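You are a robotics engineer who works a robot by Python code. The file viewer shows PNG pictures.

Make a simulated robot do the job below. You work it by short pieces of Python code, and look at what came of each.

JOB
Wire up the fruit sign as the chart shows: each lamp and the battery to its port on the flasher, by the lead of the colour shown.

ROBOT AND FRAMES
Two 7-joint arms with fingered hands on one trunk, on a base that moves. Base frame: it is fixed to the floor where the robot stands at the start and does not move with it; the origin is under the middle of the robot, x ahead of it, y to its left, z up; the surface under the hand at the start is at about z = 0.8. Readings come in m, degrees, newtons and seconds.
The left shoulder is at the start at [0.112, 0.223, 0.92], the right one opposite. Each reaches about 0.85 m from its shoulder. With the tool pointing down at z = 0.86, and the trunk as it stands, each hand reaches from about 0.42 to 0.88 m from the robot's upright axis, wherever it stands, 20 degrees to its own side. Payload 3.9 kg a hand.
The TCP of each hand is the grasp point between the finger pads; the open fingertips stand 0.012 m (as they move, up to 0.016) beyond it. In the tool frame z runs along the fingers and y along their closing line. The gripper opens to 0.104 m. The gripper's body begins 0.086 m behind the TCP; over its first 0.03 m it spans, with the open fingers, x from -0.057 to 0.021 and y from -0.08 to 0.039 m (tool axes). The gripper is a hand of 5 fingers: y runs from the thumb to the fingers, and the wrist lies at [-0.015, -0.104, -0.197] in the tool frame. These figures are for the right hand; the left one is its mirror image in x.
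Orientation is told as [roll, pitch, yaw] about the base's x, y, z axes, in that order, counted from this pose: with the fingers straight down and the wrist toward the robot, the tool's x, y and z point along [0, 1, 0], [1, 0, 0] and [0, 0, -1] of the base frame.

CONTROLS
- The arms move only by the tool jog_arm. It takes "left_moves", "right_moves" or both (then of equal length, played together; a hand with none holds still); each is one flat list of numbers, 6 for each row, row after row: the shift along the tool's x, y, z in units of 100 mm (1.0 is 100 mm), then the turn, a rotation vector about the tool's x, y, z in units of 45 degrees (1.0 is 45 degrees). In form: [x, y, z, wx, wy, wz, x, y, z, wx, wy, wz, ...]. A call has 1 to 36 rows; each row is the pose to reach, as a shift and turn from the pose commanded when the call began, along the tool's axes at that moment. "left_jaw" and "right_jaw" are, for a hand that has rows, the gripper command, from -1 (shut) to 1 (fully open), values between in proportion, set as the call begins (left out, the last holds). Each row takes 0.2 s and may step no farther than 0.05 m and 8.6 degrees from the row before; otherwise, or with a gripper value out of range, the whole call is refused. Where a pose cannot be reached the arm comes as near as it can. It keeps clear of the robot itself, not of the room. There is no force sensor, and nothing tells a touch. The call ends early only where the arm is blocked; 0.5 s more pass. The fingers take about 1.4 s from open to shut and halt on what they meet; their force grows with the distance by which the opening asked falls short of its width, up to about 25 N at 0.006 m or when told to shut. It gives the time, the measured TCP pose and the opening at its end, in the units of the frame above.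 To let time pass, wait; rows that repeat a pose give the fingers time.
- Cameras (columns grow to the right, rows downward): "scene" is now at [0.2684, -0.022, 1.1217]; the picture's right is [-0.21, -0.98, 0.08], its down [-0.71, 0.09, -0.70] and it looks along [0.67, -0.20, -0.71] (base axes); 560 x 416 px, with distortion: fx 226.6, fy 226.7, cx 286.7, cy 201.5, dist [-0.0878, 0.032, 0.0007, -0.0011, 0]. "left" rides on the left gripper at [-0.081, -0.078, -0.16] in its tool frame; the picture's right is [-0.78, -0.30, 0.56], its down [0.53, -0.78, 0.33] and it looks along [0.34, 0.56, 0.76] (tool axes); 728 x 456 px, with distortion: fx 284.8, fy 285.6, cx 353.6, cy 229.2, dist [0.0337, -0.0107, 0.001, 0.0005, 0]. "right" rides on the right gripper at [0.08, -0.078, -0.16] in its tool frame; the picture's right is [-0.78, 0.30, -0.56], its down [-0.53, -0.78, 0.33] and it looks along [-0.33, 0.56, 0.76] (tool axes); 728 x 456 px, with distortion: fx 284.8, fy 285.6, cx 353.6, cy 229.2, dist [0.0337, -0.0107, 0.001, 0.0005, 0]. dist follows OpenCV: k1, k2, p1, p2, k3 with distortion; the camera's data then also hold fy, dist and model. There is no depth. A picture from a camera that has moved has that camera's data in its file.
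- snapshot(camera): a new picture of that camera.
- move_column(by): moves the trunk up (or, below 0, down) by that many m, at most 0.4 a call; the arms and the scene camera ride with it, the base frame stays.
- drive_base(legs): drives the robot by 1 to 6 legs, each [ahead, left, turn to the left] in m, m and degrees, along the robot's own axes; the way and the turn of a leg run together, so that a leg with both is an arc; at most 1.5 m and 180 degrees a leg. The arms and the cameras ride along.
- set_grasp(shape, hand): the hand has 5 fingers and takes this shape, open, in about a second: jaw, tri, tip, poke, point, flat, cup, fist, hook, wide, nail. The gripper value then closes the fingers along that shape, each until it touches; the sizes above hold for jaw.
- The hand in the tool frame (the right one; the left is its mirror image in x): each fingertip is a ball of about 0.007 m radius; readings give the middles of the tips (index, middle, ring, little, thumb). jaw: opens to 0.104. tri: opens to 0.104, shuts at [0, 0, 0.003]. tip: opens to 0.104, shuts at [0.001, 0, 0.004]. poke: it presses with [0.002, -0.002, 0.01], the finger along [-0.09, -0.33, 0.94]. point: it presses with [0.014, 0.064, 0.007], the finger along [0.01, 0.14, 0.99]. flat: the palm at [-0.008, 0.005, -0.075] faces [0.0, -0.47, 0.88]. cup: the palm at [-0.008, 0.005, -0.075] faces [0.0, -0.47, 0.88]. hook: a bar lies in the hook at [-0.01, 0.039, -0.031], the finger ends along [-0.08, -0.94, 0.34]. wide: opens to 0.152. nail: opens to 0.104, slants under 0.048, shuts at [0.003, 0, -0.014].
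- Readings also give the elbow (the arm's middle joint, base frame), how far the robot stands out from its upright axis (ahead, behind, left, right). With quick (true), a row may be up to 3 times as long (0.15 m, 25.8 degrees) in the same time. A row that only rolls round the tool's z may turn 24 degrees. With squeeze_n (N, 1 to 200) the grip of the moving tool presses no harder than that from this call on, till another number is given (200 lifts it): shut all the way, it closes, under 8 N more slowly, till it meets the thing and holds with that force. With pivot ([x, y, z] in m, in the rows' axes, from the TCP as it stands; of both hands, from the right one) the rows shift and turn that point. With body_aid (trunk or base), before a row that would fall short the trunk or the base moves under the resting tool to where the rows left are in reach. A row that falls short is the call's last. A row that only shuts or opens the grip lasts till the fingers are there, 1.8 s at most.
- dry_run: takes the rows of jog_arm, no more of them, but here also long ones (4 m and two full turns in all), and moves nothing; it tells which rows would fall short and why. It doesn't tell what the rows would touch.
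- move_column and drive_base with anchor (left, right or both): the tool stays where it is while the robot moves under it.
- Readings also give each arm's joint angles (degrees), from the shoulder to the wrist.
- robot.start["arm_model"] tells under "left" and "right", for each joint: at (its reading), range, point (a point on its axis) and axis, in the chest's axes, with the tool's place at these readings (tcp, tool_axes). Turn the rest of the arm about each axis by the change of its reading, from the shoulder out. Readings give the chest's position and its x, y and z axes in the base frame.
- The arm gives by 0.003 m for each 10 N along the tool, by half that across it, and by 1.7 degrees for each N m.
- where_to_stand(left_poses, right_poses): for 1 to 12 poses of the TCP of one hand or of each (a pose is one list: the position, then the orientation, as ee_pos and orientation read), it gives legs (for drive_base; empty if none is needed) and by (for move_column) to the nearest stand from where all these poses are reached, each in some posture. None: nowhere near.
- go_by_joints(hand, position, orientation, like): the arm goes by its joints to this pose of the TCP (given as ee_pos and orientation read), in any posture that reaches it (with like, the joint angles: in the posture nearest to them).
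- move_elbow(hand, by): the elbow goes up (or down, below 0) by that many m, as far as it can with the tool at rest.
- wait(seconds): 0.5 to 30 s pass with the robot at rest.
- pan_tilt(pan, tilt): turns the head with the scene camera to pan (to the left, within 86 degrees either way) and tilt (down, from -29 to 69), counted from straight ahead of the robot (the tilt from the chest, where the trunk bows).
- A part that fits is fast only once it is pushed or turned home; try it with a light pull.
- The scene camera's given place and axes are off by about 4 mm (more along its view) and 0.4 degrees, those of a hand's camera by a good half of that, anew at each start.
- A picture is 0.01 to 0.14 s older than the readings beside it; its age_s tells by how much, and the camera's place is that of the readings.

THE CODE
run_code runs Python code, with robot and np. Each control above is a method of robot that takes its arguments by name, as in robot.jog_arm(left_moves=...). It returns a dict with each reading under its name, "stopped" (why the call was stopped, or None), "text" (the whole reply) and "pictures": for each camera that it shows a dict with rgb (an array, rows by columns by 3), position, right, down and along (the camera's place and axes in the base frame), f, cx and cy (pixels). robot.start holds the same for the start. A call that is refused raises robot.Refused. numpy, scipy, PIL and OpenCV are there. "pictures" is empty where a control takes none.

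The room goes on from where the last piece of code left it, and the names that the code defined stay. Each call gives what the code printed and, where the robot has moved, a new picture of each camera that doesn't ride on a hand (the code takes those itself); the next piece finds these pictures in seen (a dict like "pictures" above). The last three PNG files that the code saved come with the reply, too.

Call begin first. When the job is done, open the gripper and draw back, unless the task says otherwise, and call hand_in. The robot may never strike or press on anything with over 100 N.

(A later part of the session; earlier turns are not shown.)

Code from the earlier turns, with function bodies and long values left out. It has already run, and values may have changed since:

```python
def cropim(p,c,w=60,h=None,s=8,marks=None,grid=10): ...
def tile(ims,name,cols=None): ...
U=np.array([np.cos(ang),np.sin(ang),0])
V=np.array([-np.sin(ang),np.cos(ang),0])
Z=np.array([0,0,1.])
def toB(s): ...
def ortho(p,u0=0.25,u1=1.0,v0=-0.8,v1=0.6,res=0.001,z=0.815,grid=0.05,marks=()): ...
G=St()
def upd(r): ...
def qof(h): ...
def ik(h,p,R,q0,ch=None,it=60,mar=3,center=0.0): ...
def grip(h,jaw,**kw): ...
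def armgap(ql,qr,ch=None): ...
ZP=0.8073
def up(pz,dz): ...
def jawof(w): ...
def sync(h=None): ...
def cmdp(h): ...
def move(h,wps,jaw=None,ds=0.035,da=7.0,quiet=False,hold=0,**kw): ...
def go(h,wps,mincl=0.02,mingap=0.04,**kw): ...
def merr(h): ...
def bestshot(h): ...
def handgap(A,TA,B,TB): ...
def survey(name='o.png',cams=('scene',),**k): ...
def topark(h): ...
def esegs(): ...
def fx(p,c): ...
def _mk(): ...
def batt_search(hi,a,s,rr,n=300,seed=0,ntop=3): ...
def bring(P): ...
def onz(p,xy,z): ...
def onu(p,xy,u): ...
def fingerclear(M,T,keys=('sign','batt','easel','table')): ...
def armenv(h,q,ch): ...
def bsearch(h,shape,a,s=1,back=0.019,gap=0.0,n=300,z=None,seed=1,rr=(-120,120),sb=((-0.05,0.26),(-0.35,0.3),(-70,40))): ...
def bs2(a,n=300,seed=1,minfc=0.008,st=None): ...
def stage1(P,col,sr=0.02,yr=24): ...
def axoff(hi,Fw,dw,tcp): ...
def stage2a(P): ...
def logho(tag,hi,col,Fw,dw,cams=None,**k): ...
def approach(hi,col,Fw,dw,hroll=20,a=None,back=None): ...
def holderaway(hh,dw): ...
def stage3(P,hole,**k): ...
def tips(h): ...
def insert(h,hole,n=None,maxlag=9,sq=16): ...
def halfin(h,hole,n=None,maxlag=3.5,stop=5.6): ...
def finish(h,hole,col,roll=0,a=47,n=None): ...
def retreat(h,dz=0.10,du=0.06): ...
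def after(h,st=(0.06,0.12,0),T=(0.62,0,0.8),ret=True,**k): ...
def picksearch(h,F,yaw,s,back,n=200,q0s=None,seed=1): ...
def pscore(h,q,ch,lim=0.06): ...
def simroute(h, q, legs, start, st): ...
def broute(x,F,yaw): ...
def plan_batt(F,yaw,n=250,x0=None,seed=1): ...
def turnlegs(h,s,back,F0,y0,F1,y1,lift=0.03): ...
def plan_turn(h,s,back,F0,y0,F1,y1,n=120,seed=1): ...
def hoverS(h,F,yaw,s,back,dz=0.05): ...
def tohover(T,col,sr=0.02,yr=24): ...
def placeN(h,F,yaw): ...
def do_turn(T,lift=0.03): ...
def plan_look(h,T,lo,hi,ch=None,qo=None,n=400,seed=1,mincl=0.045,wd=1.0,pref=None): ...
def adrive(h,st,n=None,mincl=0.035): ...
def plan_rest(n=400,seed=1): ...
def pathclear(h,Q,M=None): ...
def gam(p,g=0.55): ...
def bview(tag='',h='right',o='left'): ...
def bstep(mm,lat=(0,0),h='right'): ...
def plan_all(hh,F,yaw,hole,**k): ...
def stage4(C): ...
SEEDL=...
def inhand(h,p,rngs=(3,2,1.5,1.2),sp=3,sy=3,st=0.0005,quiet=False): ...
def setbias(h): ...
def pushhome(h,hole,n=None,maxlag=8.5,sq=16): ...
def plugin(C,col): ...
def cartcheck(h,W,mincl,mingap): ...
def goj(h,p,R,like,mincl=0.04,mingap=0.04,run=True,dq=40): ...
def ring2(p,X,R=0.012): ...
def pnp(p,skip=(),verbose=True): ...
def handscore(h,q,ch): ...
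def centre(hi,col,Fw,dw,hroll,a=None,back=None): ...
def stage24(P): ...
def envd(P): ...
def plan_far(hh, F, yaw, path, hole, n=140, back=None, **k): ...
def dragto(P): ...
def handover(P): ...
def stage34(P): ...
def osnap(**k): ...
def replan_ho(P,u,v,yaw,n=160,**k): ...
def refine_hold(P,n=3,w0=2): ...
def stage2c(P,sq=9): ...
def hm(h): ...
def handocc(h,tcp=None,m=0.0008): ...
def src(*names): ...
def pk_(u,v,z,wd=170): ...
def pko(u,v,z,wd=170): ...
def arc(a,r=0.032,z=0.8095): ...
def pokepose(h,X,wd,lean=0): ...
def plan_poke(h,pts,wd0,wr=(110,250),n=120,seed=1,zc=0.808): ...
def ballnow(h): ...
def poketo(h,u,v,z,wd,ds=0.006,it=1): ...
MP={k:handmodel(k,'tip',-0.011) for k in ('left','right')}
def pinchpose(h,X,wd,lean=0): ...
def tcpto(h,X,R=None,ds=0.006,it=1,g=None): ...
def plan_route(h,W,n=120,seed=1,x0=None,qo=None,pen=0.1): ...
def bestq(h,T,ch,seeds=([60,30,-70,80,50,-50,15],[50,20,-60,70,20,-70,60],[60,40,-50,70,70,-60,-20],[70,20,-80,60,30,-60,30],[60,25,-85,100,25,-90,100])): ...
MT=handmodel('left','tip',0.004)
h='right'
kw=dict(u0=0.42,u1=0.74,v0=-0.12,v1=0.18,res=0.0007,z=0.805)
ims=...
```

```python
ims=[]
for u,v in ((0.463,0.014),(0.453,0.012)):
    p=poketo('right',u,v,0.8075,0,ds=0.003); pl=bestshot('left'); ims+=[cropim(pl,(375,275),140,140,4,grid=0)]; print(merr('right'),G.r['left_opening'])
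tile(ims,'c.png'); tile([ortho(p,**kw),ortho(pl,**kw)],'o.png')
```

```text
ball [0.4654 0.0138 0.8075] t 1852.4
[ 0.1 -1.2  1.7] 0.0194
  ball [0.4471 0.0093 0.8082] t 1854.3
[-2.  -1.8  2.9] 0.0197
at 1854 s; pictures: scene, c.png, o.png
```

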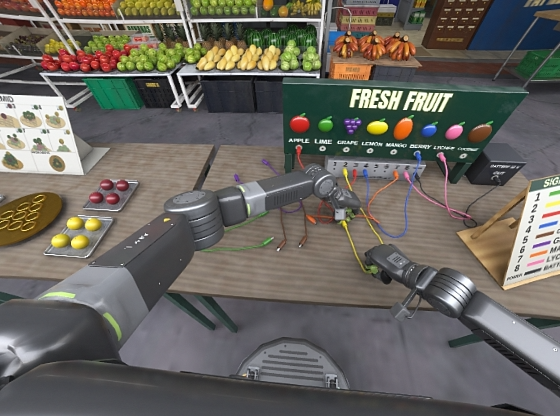

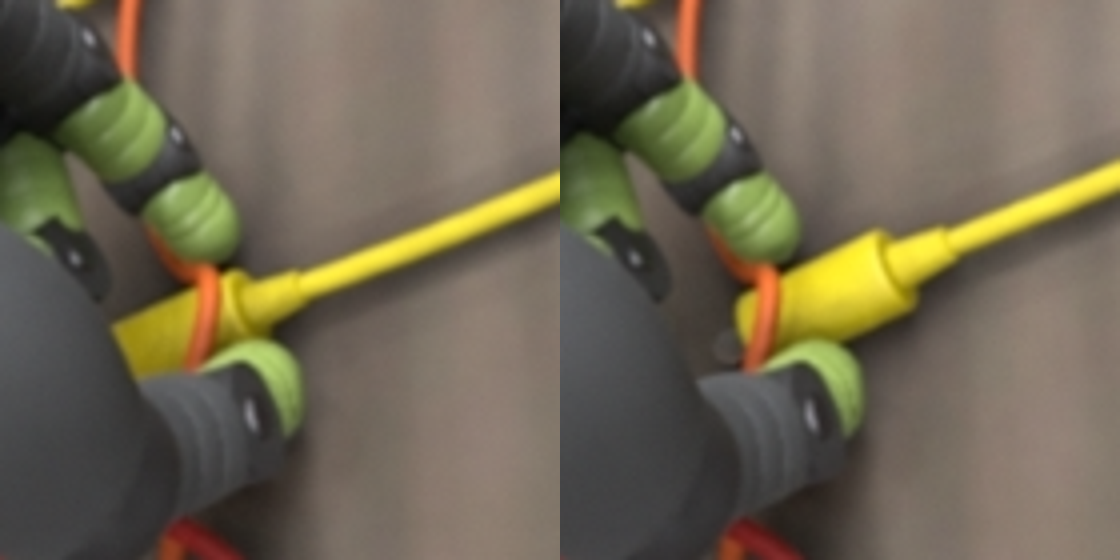

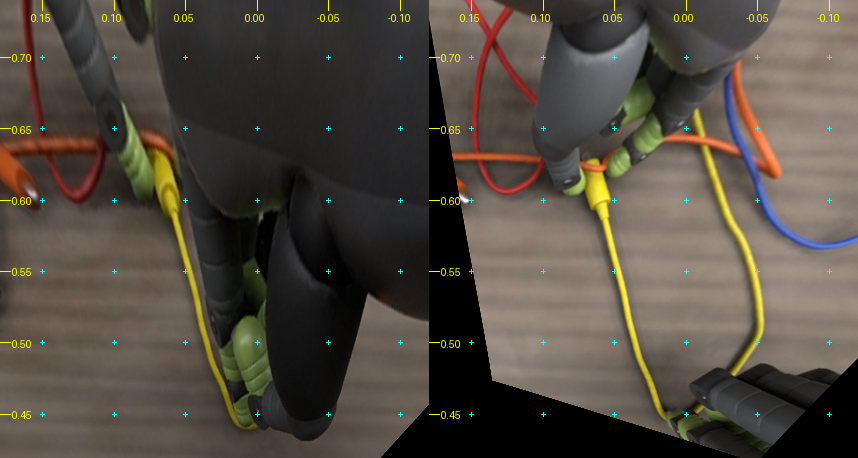

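```python
tcpto('left',[0.631,0.068,0.8085],ds=0.003); poketo('right',0.436,0.006,0.8075,0,ds=0.003)
pc,Rc=cmdp('right'); move('right',[(pc+U*0.012+Z*0.002,Rc),(pc+U*0.016+Z*0.03,Rc)],ds=0.005,quiet=True); go('right',(cmdp('right')[0]+Z*0.08-V*0.03,Rc),quiet=True)
pc,Rc=cmdp('left'); move('left',[(pc-U*0.005+Z*0.002,Rc),(pc-U*0.012+Z*0.025,Rc)],ds=0.004,quiet=True)
topark('right')
go('left',pinchpose('left',toB([0.555,0.05,0.835]),112),quiet=True)
kw=dict(u0=0.38,u1=0.74,v0=-0.14,v1=0.22,res=0.0004,z=0.805); tile([ortho(bestshot('left'),**kw)],'o.png')
```

```text
tips at [0.6308 0.0688 0.8079] t 1856.4
  ball [0.4423 0.008  0.8084] t 1857.8
  reach right [ 54.  72. -17. 131.  72. -83.  92.] ((0.1403, 'table'), 0.091, 13) elbow off 0.045
    at [ 0.519 -0.069  1.202] [ 53.  72. -16. 131.  72. -83.  92.] t 1869.4
at 1870 s; pictures: scene, o.png
```

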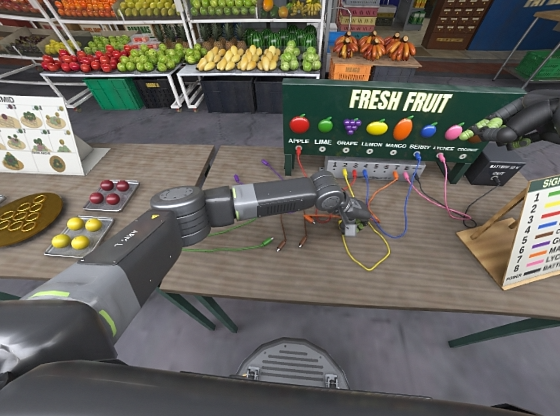

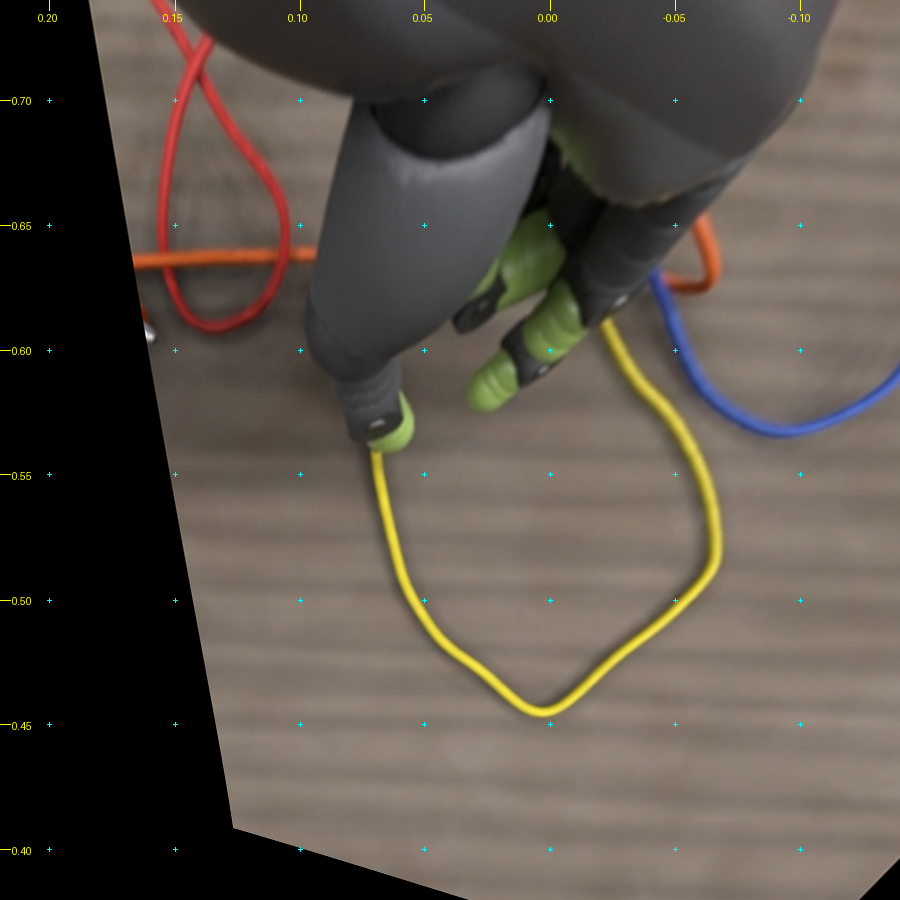

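```python
h='left'; go('left',pinchpose('left',toB([0.545,0.115,0.86]),135),quiet=True)
kw=dict(u0=0.42,u1=0.76,v0=-0.10,v1=0.26,res=0.0004,z=0.805); tile([ortho(bestshot('left'),**kw)],'o.png')
```

```text
at 1872 s; pictures: scene, o.png
```

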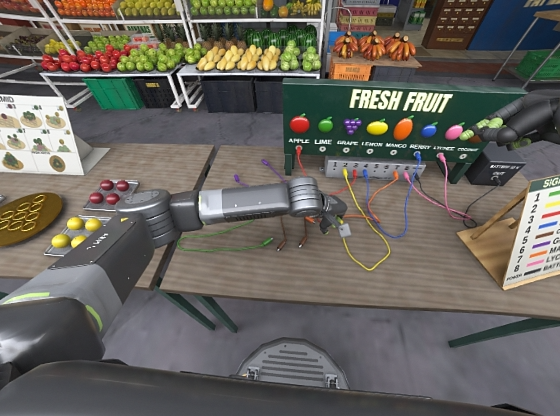

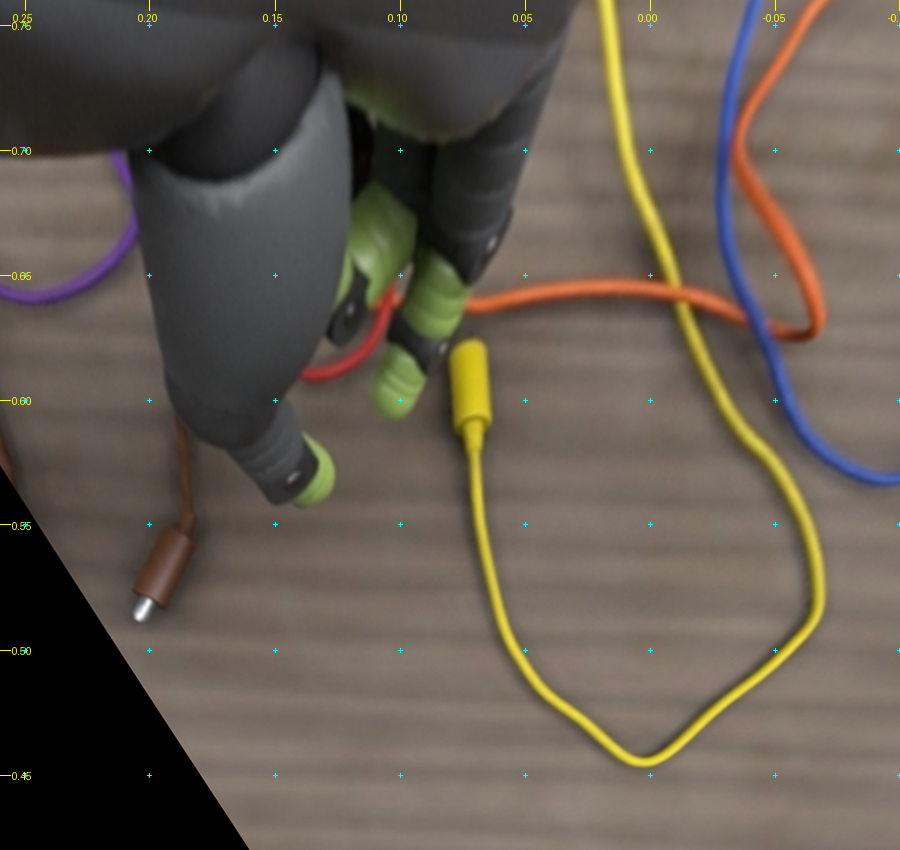

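```python
go(h,pinchpose(h,toB([0.561,0.069,0.835]),105),quiet=True)
tcpto(h,[0.561,0.069,0.818]); p=tcpto(h,[0.561,0.069,0.8078],ds=0.003); ims=[cropim(p,(365,280),200,200,2,grid=0)]
grip(h,-1,squeeze_n=8); upd(robot.wait(seconds=0.5)); print(G.r['left_opening'],tips(h))
move(h,up(cmdp(h),0.012),ds=0.005,quiet=True); ims.append(cropim(bestshot(h),(365,280),200,200,2,grid=0))
for u,v,wd in ((0.525,0.065,120),(0.495,0.05,145),(0.48,0.025,170)):
    go(h,pinchpose(h,toB([u,v,0.819]),wd),ds=0.006,da=4,quiet=True); ims.append(cropim(bestshot(h),(365,280),200,200,2,grid=0))
tile(ims,'c.png',cols=3); survey(u0=0.33,u1=0.85,v0=-0.2,v1=0.35,res=0.0007)
```

```text
tips at [0.5612 0.0685 0.8182] t 1875.2
  tips at [0.5621 0.0696 0.8079] t 1876.8
0.0 idx [-1.9  2.   4.3] mid [  8.6  -3.6 -52.4] th [ 0.3 -4.3  4.3] t 1878.8
at 1888 s; pictures: scene, c.png, o.png
```

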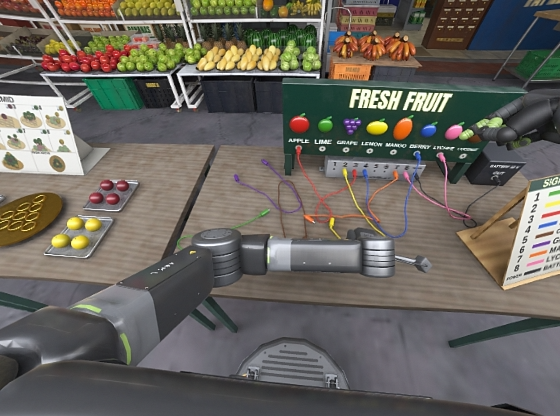

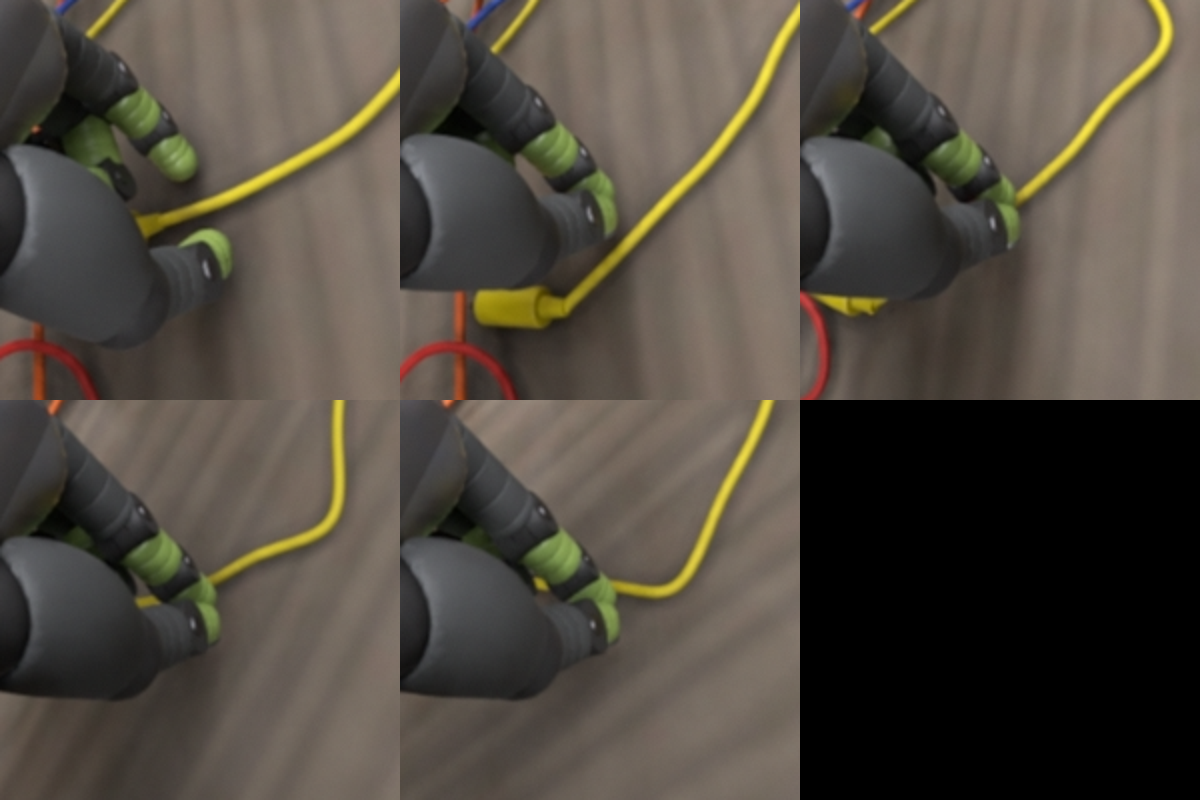

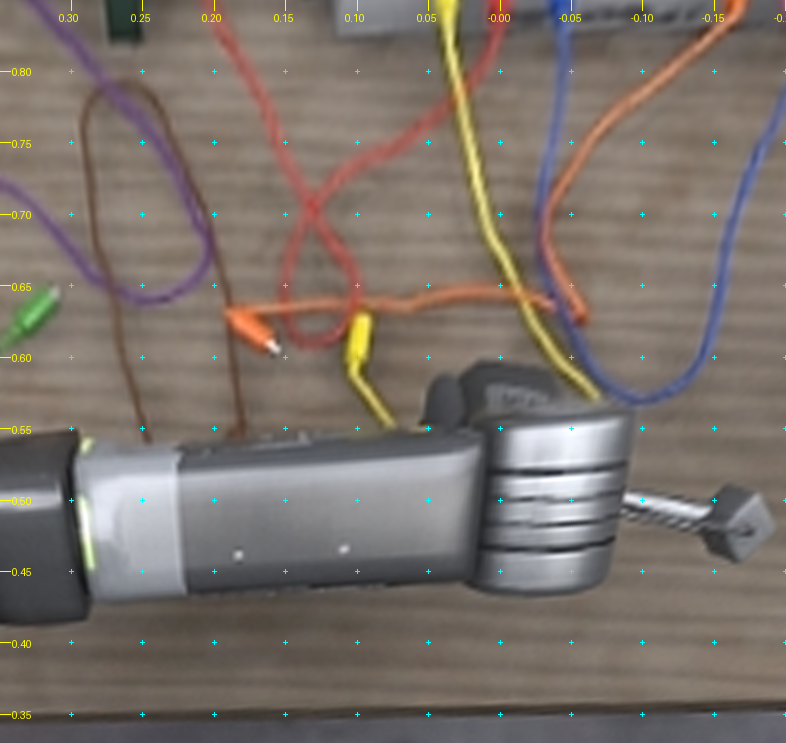

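```python
grip(h,jawof(0.016)); go('left',pinchpose('left',toB([0.50,0.13,0.87]),150),quiet=True)
kw=dict(u0=0.38,u1=0.72,v0=-0.12,v1=0.24,res=0.0004,z=0.803); tile([ortho(bestshot('left'),**kw)],'o.png')
```

```text
at 1892 s; pictures: scene, o.png
```

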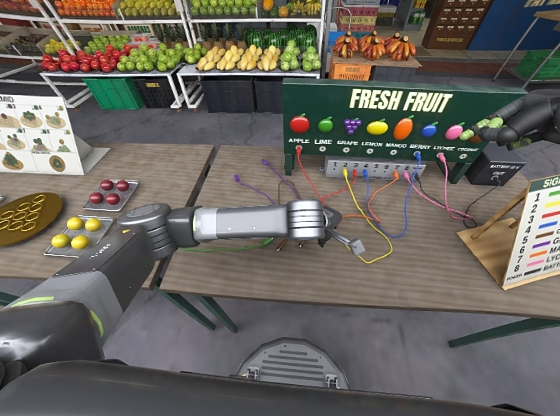

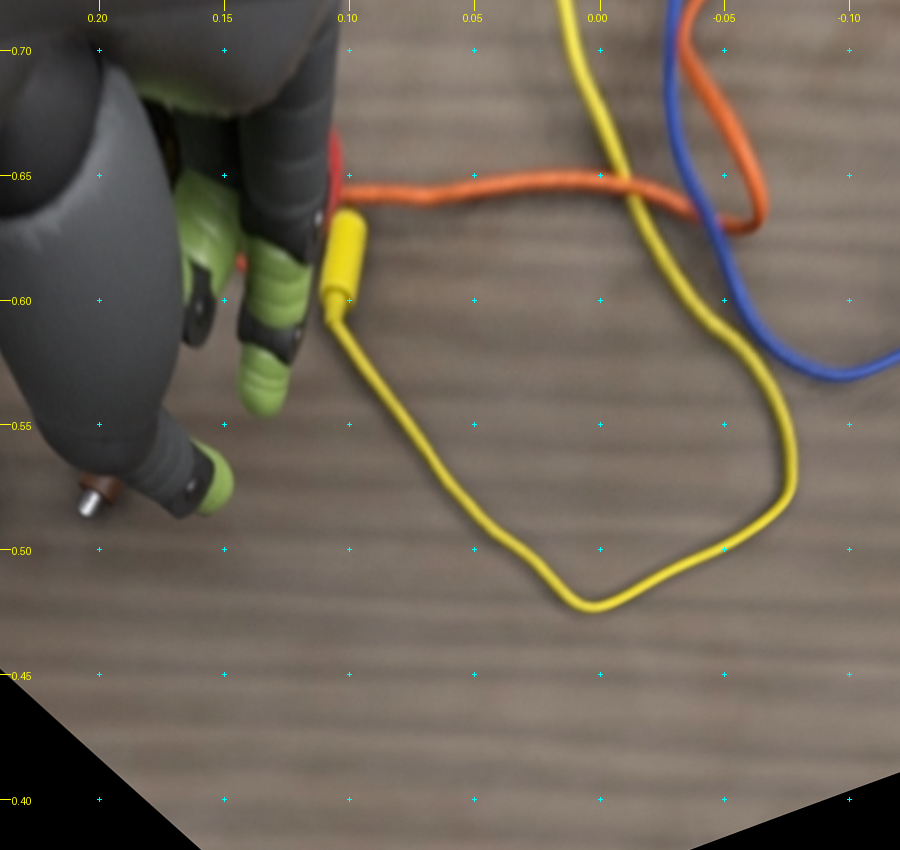

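```python
move(h,up(cmdp(h),0.02),quiet=True); upd(robot.set_grasp(shape='poke',hand='left')); sync(); grip(h,-1)
go(h,pokepose(h,toB([0.573,0.073,0.835]),165),quiet=True)
poketo(h,0.573,0.073,0.818,0); poketo(h,0.573,0.073,0.8075,0,ds=0.003); ims=[]
for u,v in ((0.535,0.068),(0.50,0.058),(0.465,0.04)):
    p=poketo(h,u,v,0.8075,0,ds=0.005)
pc,Rc=cmdp(h); move(h,[(pc+U*0.008+Z*0.002,Rc),(pc+U*0.012+Z*0.025,Rc)],ds=0.004,quiet=True)
go(h,pokepose(h,toB([0.50,0.13,0.87]),160),quiet=True)
kw=dict(u0=0.35,u1=0.69,v0=-0.14,v1=0.22,res=0.0004,z=0.803); tile([ortho(bestshot('left'),**kw)],'o.png')
```

```text
ball [0.5739 0.0726 0.8171] t 1898.0
  ball [0.5731 0.0717 0.8075] t 1899.6
  ball [0.5355 0.0682 0.8079] t 1902.0
  ball [0.4996 0.0588 0.8072] t 1904.2
  ball [0.4658 0.0392 0.8085] t 1906.7
at 1911 s; pictures: scene, o.png
```

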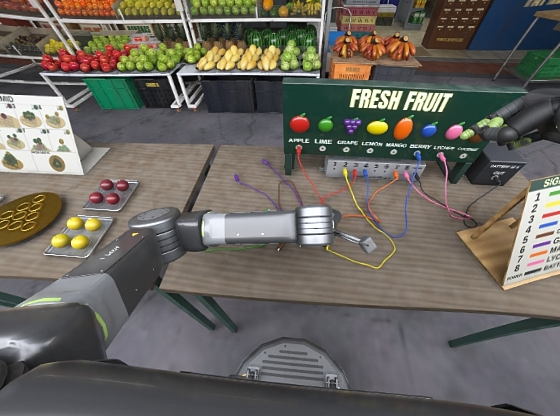

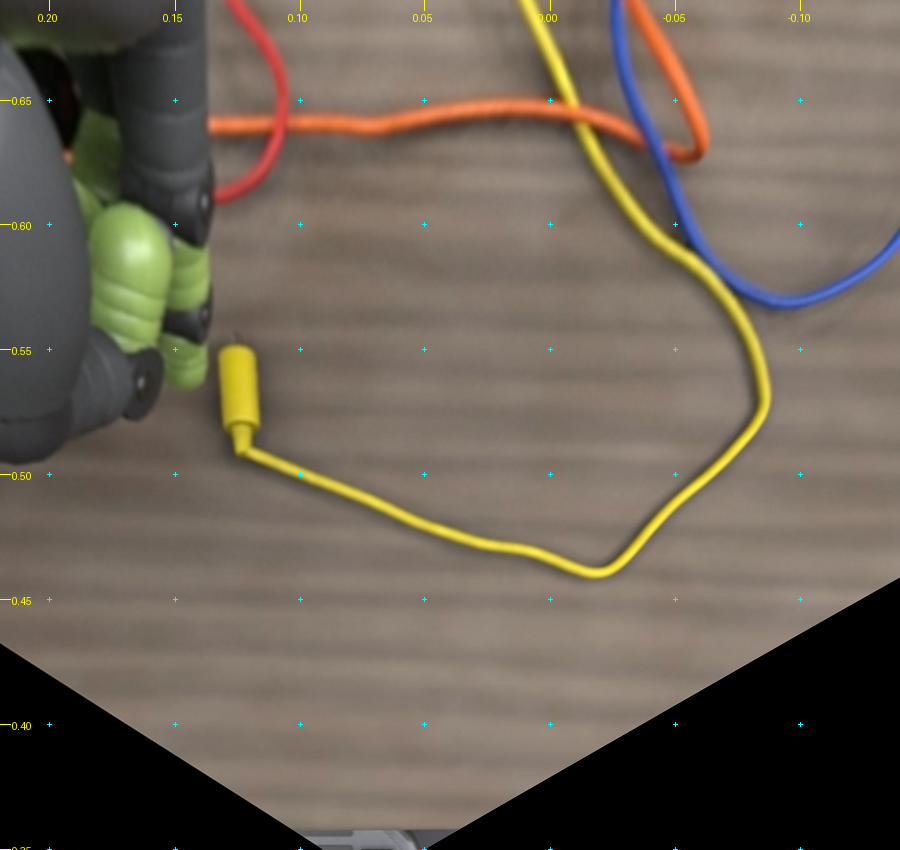

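```python
go('left',up(cmdp('left'),0.08),quiet=True); topark('left'); survey(u0=0.40,u1=0.95,v0=-0.2,v1=0.5,res=0.0007)
P=plan_all('left',toB([0.522,0.198,ZP]),152,'p5',seeds=SEEDL+[[0.0,0.1,15,0.53,0.2,0.89,125,22],[-0.02,0.1,5,0.53,0.2,0.89,115,22]])
```

```text
reach left [ 53.  75. -18. 130.  73. -80.  92.] ((0.152, 'elbow-table'), 0.169, 13) elbow off 0.035
    at [0.52  0.473 1.2  ] [ 52.  75. -17. 131.  73. -79.  92.] t 1917.6
handover stand [-0.008  0.007 18.743] at [0.524 0.188 0.9  ] yaw 140 hroll 22 score 0.92
     left [ 71.   1. -86.  63.  33. -94. 108.] (0.109, 'palm-table')
     left [ 67.  -2. -89.  56.  31. -88. 108.] (0.059, 'palm-table')
     left [ 70.   0. -87.  62.  32. -93. 108.] (0.099, 'palm-table')
     left [ 74.   4. -75.  61.  52. -90.  85.] (0.144, 'palm-table')
     right [ 50.  25. -45.  48. -38.  61. 121.] (0.098, 'fore-easel')
     right [ 48.  19. -46.  48. -39.  56. 118.] (0.072, 'wrist-table')
carry: stand [ 0.059  0.059 17.356] roll 0 mid [0.688 0.047 0.89 ] 29 score 0.82
     right [ 29.   6. -27.  82. -40. -67. 133.] (0.098, 'fore-table')
     right [ 17.  11. -27. 101. -39. -71. 130.] (0.082, 'fore-table')
     right [ 26.   6. -18.  80. -51. -80. 145.] (0.071, 'elbow-table')
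     right [ 40.   5. -18.  53. -51. -70. 154.] (0.059, 'palm-table')
at 1918 s; pictures: scene, o.png
```

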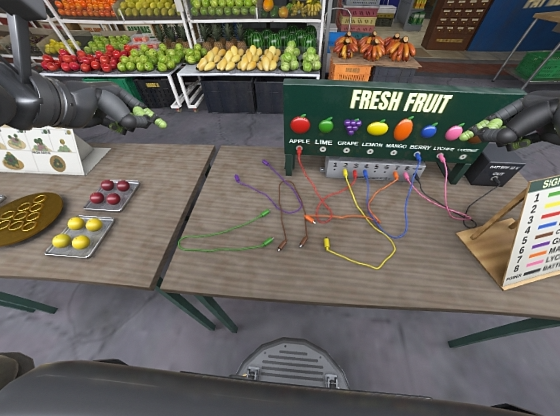

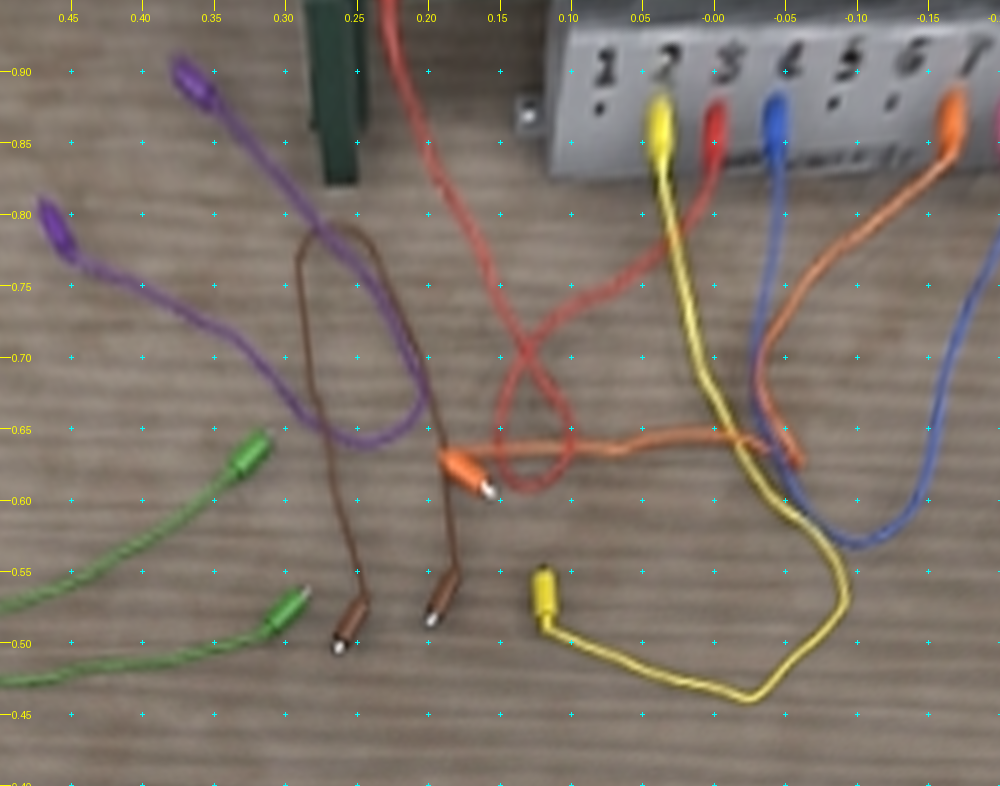

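```python
stage1(P,'brown',0.012,20)
```

```text
sweep (0.17, 'right tip')
base [-0.009  0.005 18.7  ] t 1920.4
  reach left [  68.    3.  -74.   70.   27. -103.  100.] ((0.1103, 'table'), 0.173, 12) elbow off 0.031
    at [0.505 0.206 0.905] [  67.    4.  -74.   73.   27. -105.  101.] t 1931.8
left at [0.5063 0.204  0.8419] err [-1.4 -2.2 -1.9] 0.4 q [ 63.   2. -78.  66.  24. -97. 103.] open 0.0261 t 1932.7
brown coarse 0.6 F [0.5178 0.1996 0.8073] yaw 153.7 n 55 res 0.06
at 1933 s; pictures: scene, c.png
```

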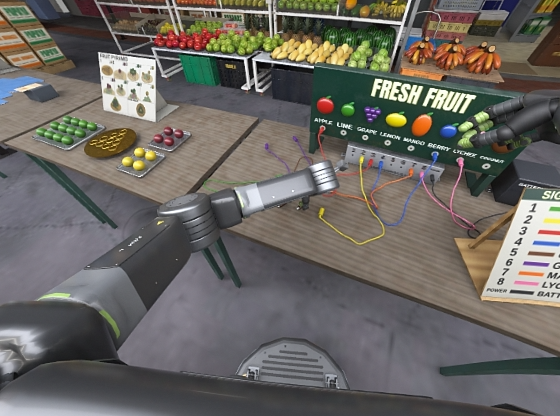

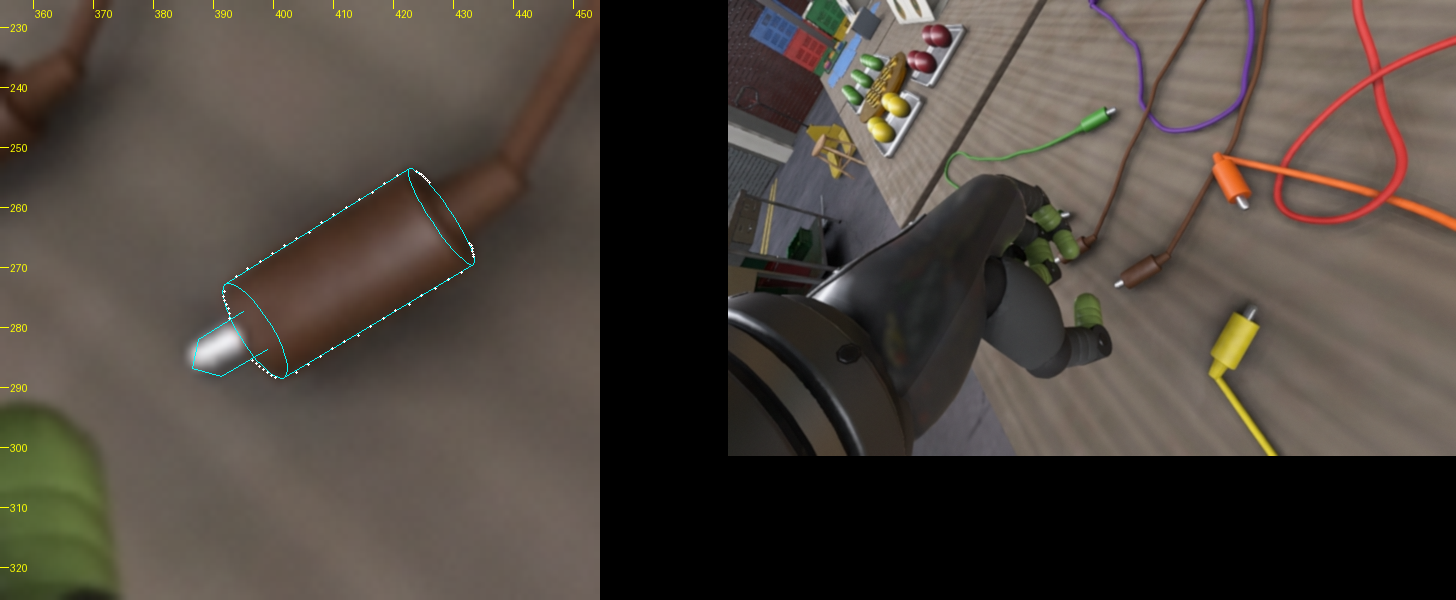

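```python
P['Fh']=toB([0.520,0.200,0.897])
stage2a(P); stage2c(P)
```

```text
near: F [0.519  0.1993 0.8073] 153.4 res 0.03 n 38 off [-0.1 -0.8  0.4]
  closed: heights 0.5 0.8 open 0.0079 back 6.4 res 0.06 n 28
  inhand dx [ 0.  -0.1  0. ] rot [0.4 1. ] n 42 res 0.04 open 0.0078
left at [0.5199 0.1934 0.8835] err [ 0.1 -0.9 -0.8] 0.2 q [ 70.   4. -71.  58.  49. -90.  81.] open 0.0078 t 1941.8
  inhand dx [-0.1 -0.1  0.1] rot [-1.1  2. ] n 42 res 0.05 open 0.0078
  bring gap 29.9
  no straight way; by joints
  goj right [ 52.  24. -46.  50. -39.  59. 126.] 0.0 {'cl': (0.055, 'fore-easel'), 'tip': 0.101, 'gap': -0.003, 'self': np.float64(0.156)}
right gbj [0.5661 0.1303 0.9706] [ 52.  25. -48.  51. -37.  58. 125.] t 1946.9
  fit2 F [0.5183 0.198  0.8954] dF [-0.4 -0.  -0.8] yaw 139.9 pitch 1.1 n [36, 19] res 0.06 shifts [ 0.4  0.3  0.1 -0.6]
  gap 24.3
   near back 45.4 up -15.3 y 1.3 a 55.4 yaw 0.3 idx [ 8.7 20.1  4.5] mid [-9.1 20.   4.7] th [  0.  -20.9   2.2] t 1949.2
  gap 4.7
  spread of estimates [0.3 0.3 0.6]
   fine back 19.8 up 0.3 y -1.5 a 56.0 yaw 0.7 idx [ 8.7 20.1  4.5] mid [-9.1 20.   4.7] th [  0.  -20.9   2.2] t 1951.8
   fine back 19.4 up -0.1 y -0.0 a 55.4 yaw 1.0 idx [ 8.7 20.1  4.5] mid [-9.1 20.   4.7] th [  0.  -20.9   2.2] t 1952.5
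  closed idx [9.  9.1 4.5] mid [-7.7 10.2  3.7] th [ -0.3 -13.5   3.5] t 1954.4
   free back 19.4 up -0.9 y 0.2 a 60.2 yaw -1.6 idx [7.5 8.6 4.3] mid [-8.9  9.9  4.3] th [ -0.2 -12.9   2.2] t 1958.0
   free back 19.2 up -0.2 y -0.3 a 61.1 yaw -0.3 idx [7.8 8.2 2.6] mid [-9.1  9.5  3.9] th [ -0.2 -12.9   2.2] t 1958.8
  inhand dx [-0.2 -0.2  0. ] rot [1.3 0.2] n 37 res 0.09 open 0.0084
   more back 20.1 up -1.5 y 0.3 a 60.4 yaw -0.5 idx [7.8 8.2 2.6] mid [-9.1  9.5  3.9] th [ -0.2 -12.9   2.2] t 1959.5
   more back 20.1 up -0.7 y 0.6 a 62.1 yaw -1.7 idx [8.8 8.1 2.6] mid [-9.1  9.5  3.9] th [ -0.2 -12.9   2.2] t 1960.0
  inhand dx [-0.2 -0.1 -0.1] rot [ 1.6 -0.1] n 38 res 0.09 open 0.0082
at 1960 s; pictures: scene, pick.png, c.png, ho.png
```

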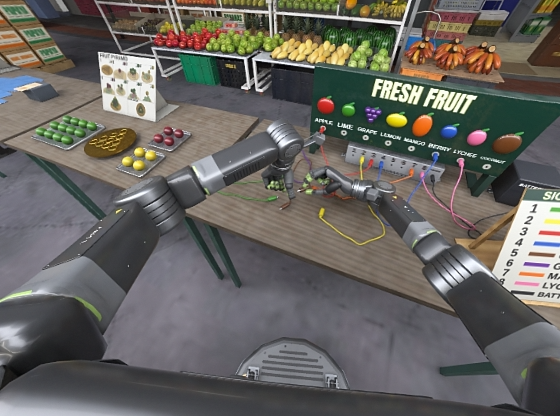

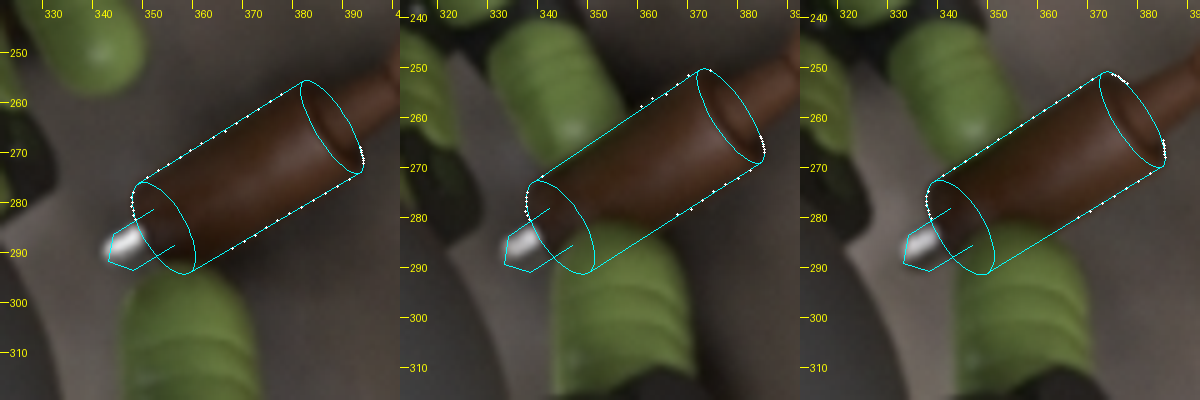

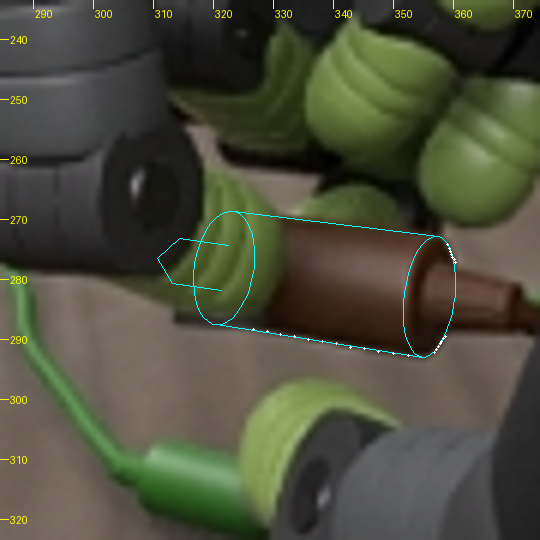

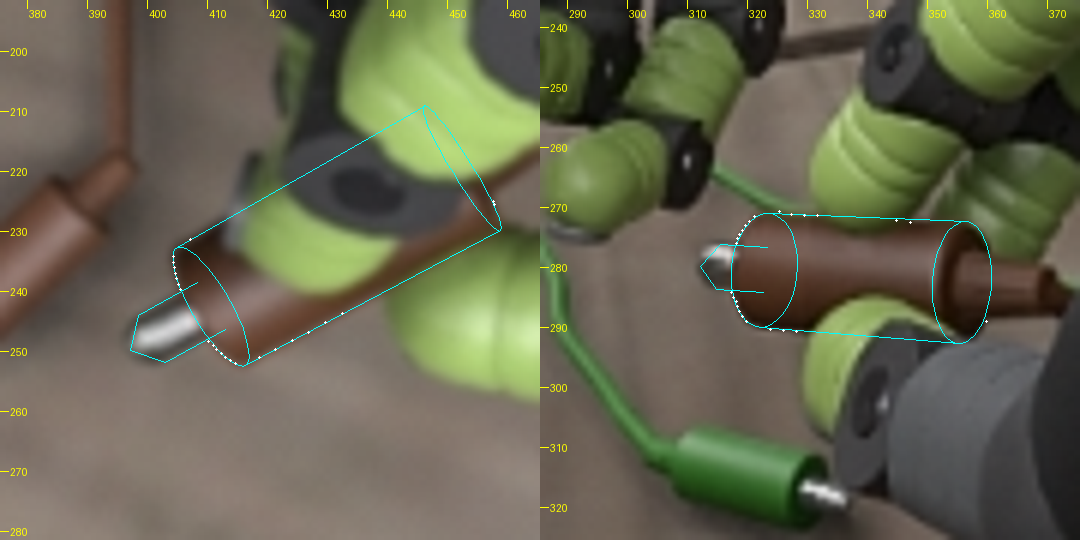

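```python
C=stage3(P,'p5',zmin=0.92); G.C=C
survey(u0=0.45,u1=0.95,v0=-0.15,v1=0.45,res=0.0007)
```

```text
reach left [ 66.  79. -33. 131.  74. -75.  95.] ((0.2485, 'table'), 0.16, 13) elbow off 0.003
    at [0.304 0.398 1.203] [ 65.  79. -32. 131.  74. -75.  94.] t 1967.6
  inhand dx [ 0.1 -0.2  0.1] rot [-2.   0.6] n 38 res 0.09 open 0.0074
carry: stand [ 0.082  0.077 18.083] roll 0 mid [0.618 0.037 0.932] 29 score 0.88
     right [ 21.   6. -27. 102. -43. -75. 127.] (0.119, 'fore-table')
     right [  3.  14. -27. 124. -44. -79. 126.] (0.109, 'fore-table')
     right [ 20.   7. -16.  88. -53. -79. 145.] (0.063, 'elbow-table')
     right [ 33.   7. -15.  64. -53. -71. 152.] (0.057, 'flange-table')
at 1968 s; pictures: scene, o.png
```

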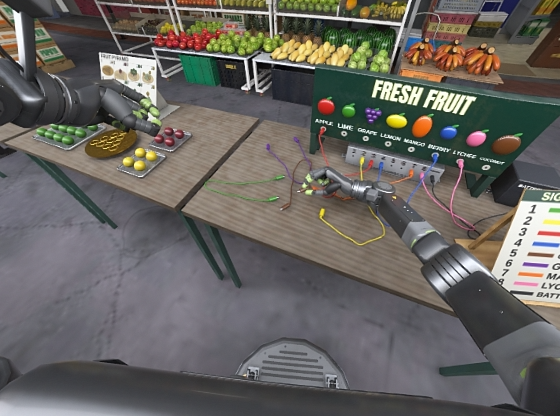

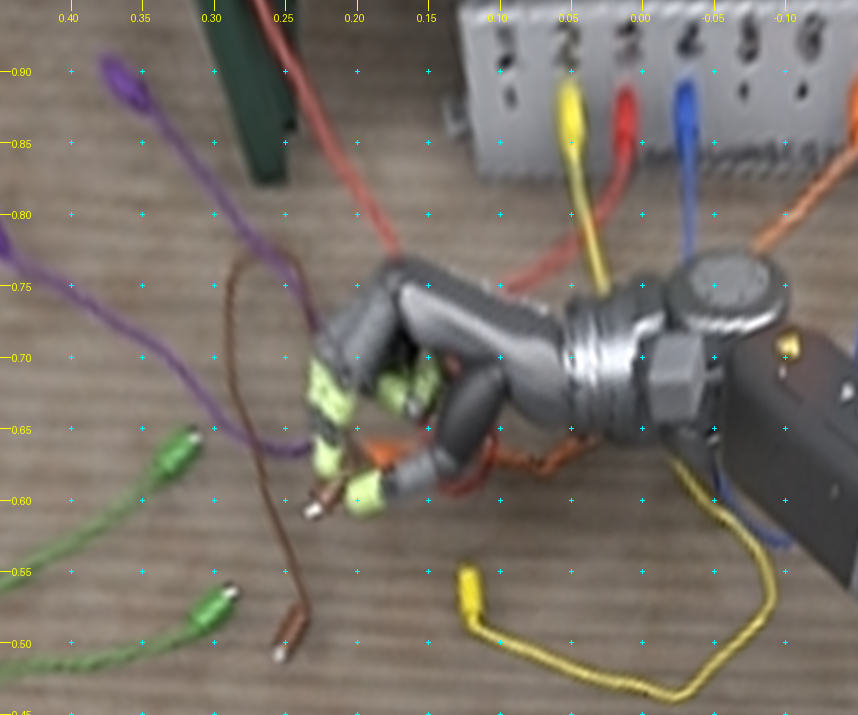

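```python
stage4(C)
```

```text
carry check {'q': array([ 17.5122,   1.8193, -22.5818,  99.051 , -46.2459, -69.2948, 127.0073]), 'err': np.float64(0.0001), 'mar': 25, 'cl': (0.066, 'wrist-table'), 'gap': 0.344}
  inhand dx [-0.  -0.3  0.3] rot [-2.9  0.7] n 38 res 0.1 open 0.0074
  inhand dx [-0.5 -0.3  0.3] rot [-3.2  1.2] n 38 res 0.05 open 0.0083
  inhand dx [-0.4 -0.   0.1] rot [-3.3  0.7] n 36 res 0.1 open 0.0087
  inhand dx [-0.3  0.   0.1] rot [-3.5  0.3] n 36 res 0.1 open 0.0087
  inhand dx [-0.4  0.   0.1] rot [-4.1  0.2] n 33 res 0.1 open 0.0087
  t 1979.6 [ 22.  12. -33. 100. -40. -77. 135.]
  base [ 0.033  0.044 18.4  ] [ 14.  16. -33. 112. -41. -80. 134.] pred [ 15.  16. -33. 114. -42. -81. 134.] (0.195, 'elbow-easel') tcp [0.598 0.023 0.935] 
  base [ 0.082  0.073 18.1  ] [  6.  20. -33. 122. -43. -83. 135.] pred [  6.  21. -33. 124. -44. -83. 135.] (0.183, 'elbow-easel') tcp [0.598 0.023 0.935] 
  inhand dx [-0.4  0.   0.1] rot [-3.9  0.1] n 35 res 0.09 open 0.0087
  carry check {'q': array([ 29.3462,   9.9027, -23.4104,  65.9958, -51.0763, -75.1989, 160.195 ]), 'err': np.float64(0.0), 'mar': 12, 'cl': (0.049, 'flange-table'), 'gap': 0.393}
  inhand dx [-0.6 -0.1  0.1] rot [-3.8 -0.1] n 38 res 0.09 open 0.0087
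  inhand dx [-0.5  0.   0.1] rot [-4.1 -0.1] n 35 res 0.1 open 0.0087
  inhand dx [-0.5 -0.   0.1] rot [-4.  0.] n 37 res 0.08 open 0.0087
  inhand dx [-0.6 -0.1  0.1] rot [-2.3 -1.9] n 38 res 0.2 open 0.0087
  t 1992.1 [ 29.  10. -23.  67. -52. -75. 160.]
   aligned gap 12.0 tip [ 0.4 -1.9] dir [ 0.  -0.5] lag [ 1.3 -1.2 -1.3] slip [-0.5  0.   0.1] [-4.6  0.4] holes 5 n 38 open 0.0087
  q [ 31.   9. -23.  62. -52. -73. 161.] (0.048, 'flange-table') idx [8.5 7.1 3.1] mid [-8.9  9.5  3.6] th [  0.5 -12.3   1.9] t 1995.7
at 1996 s; pictures: scene, carry.png, c.png
```

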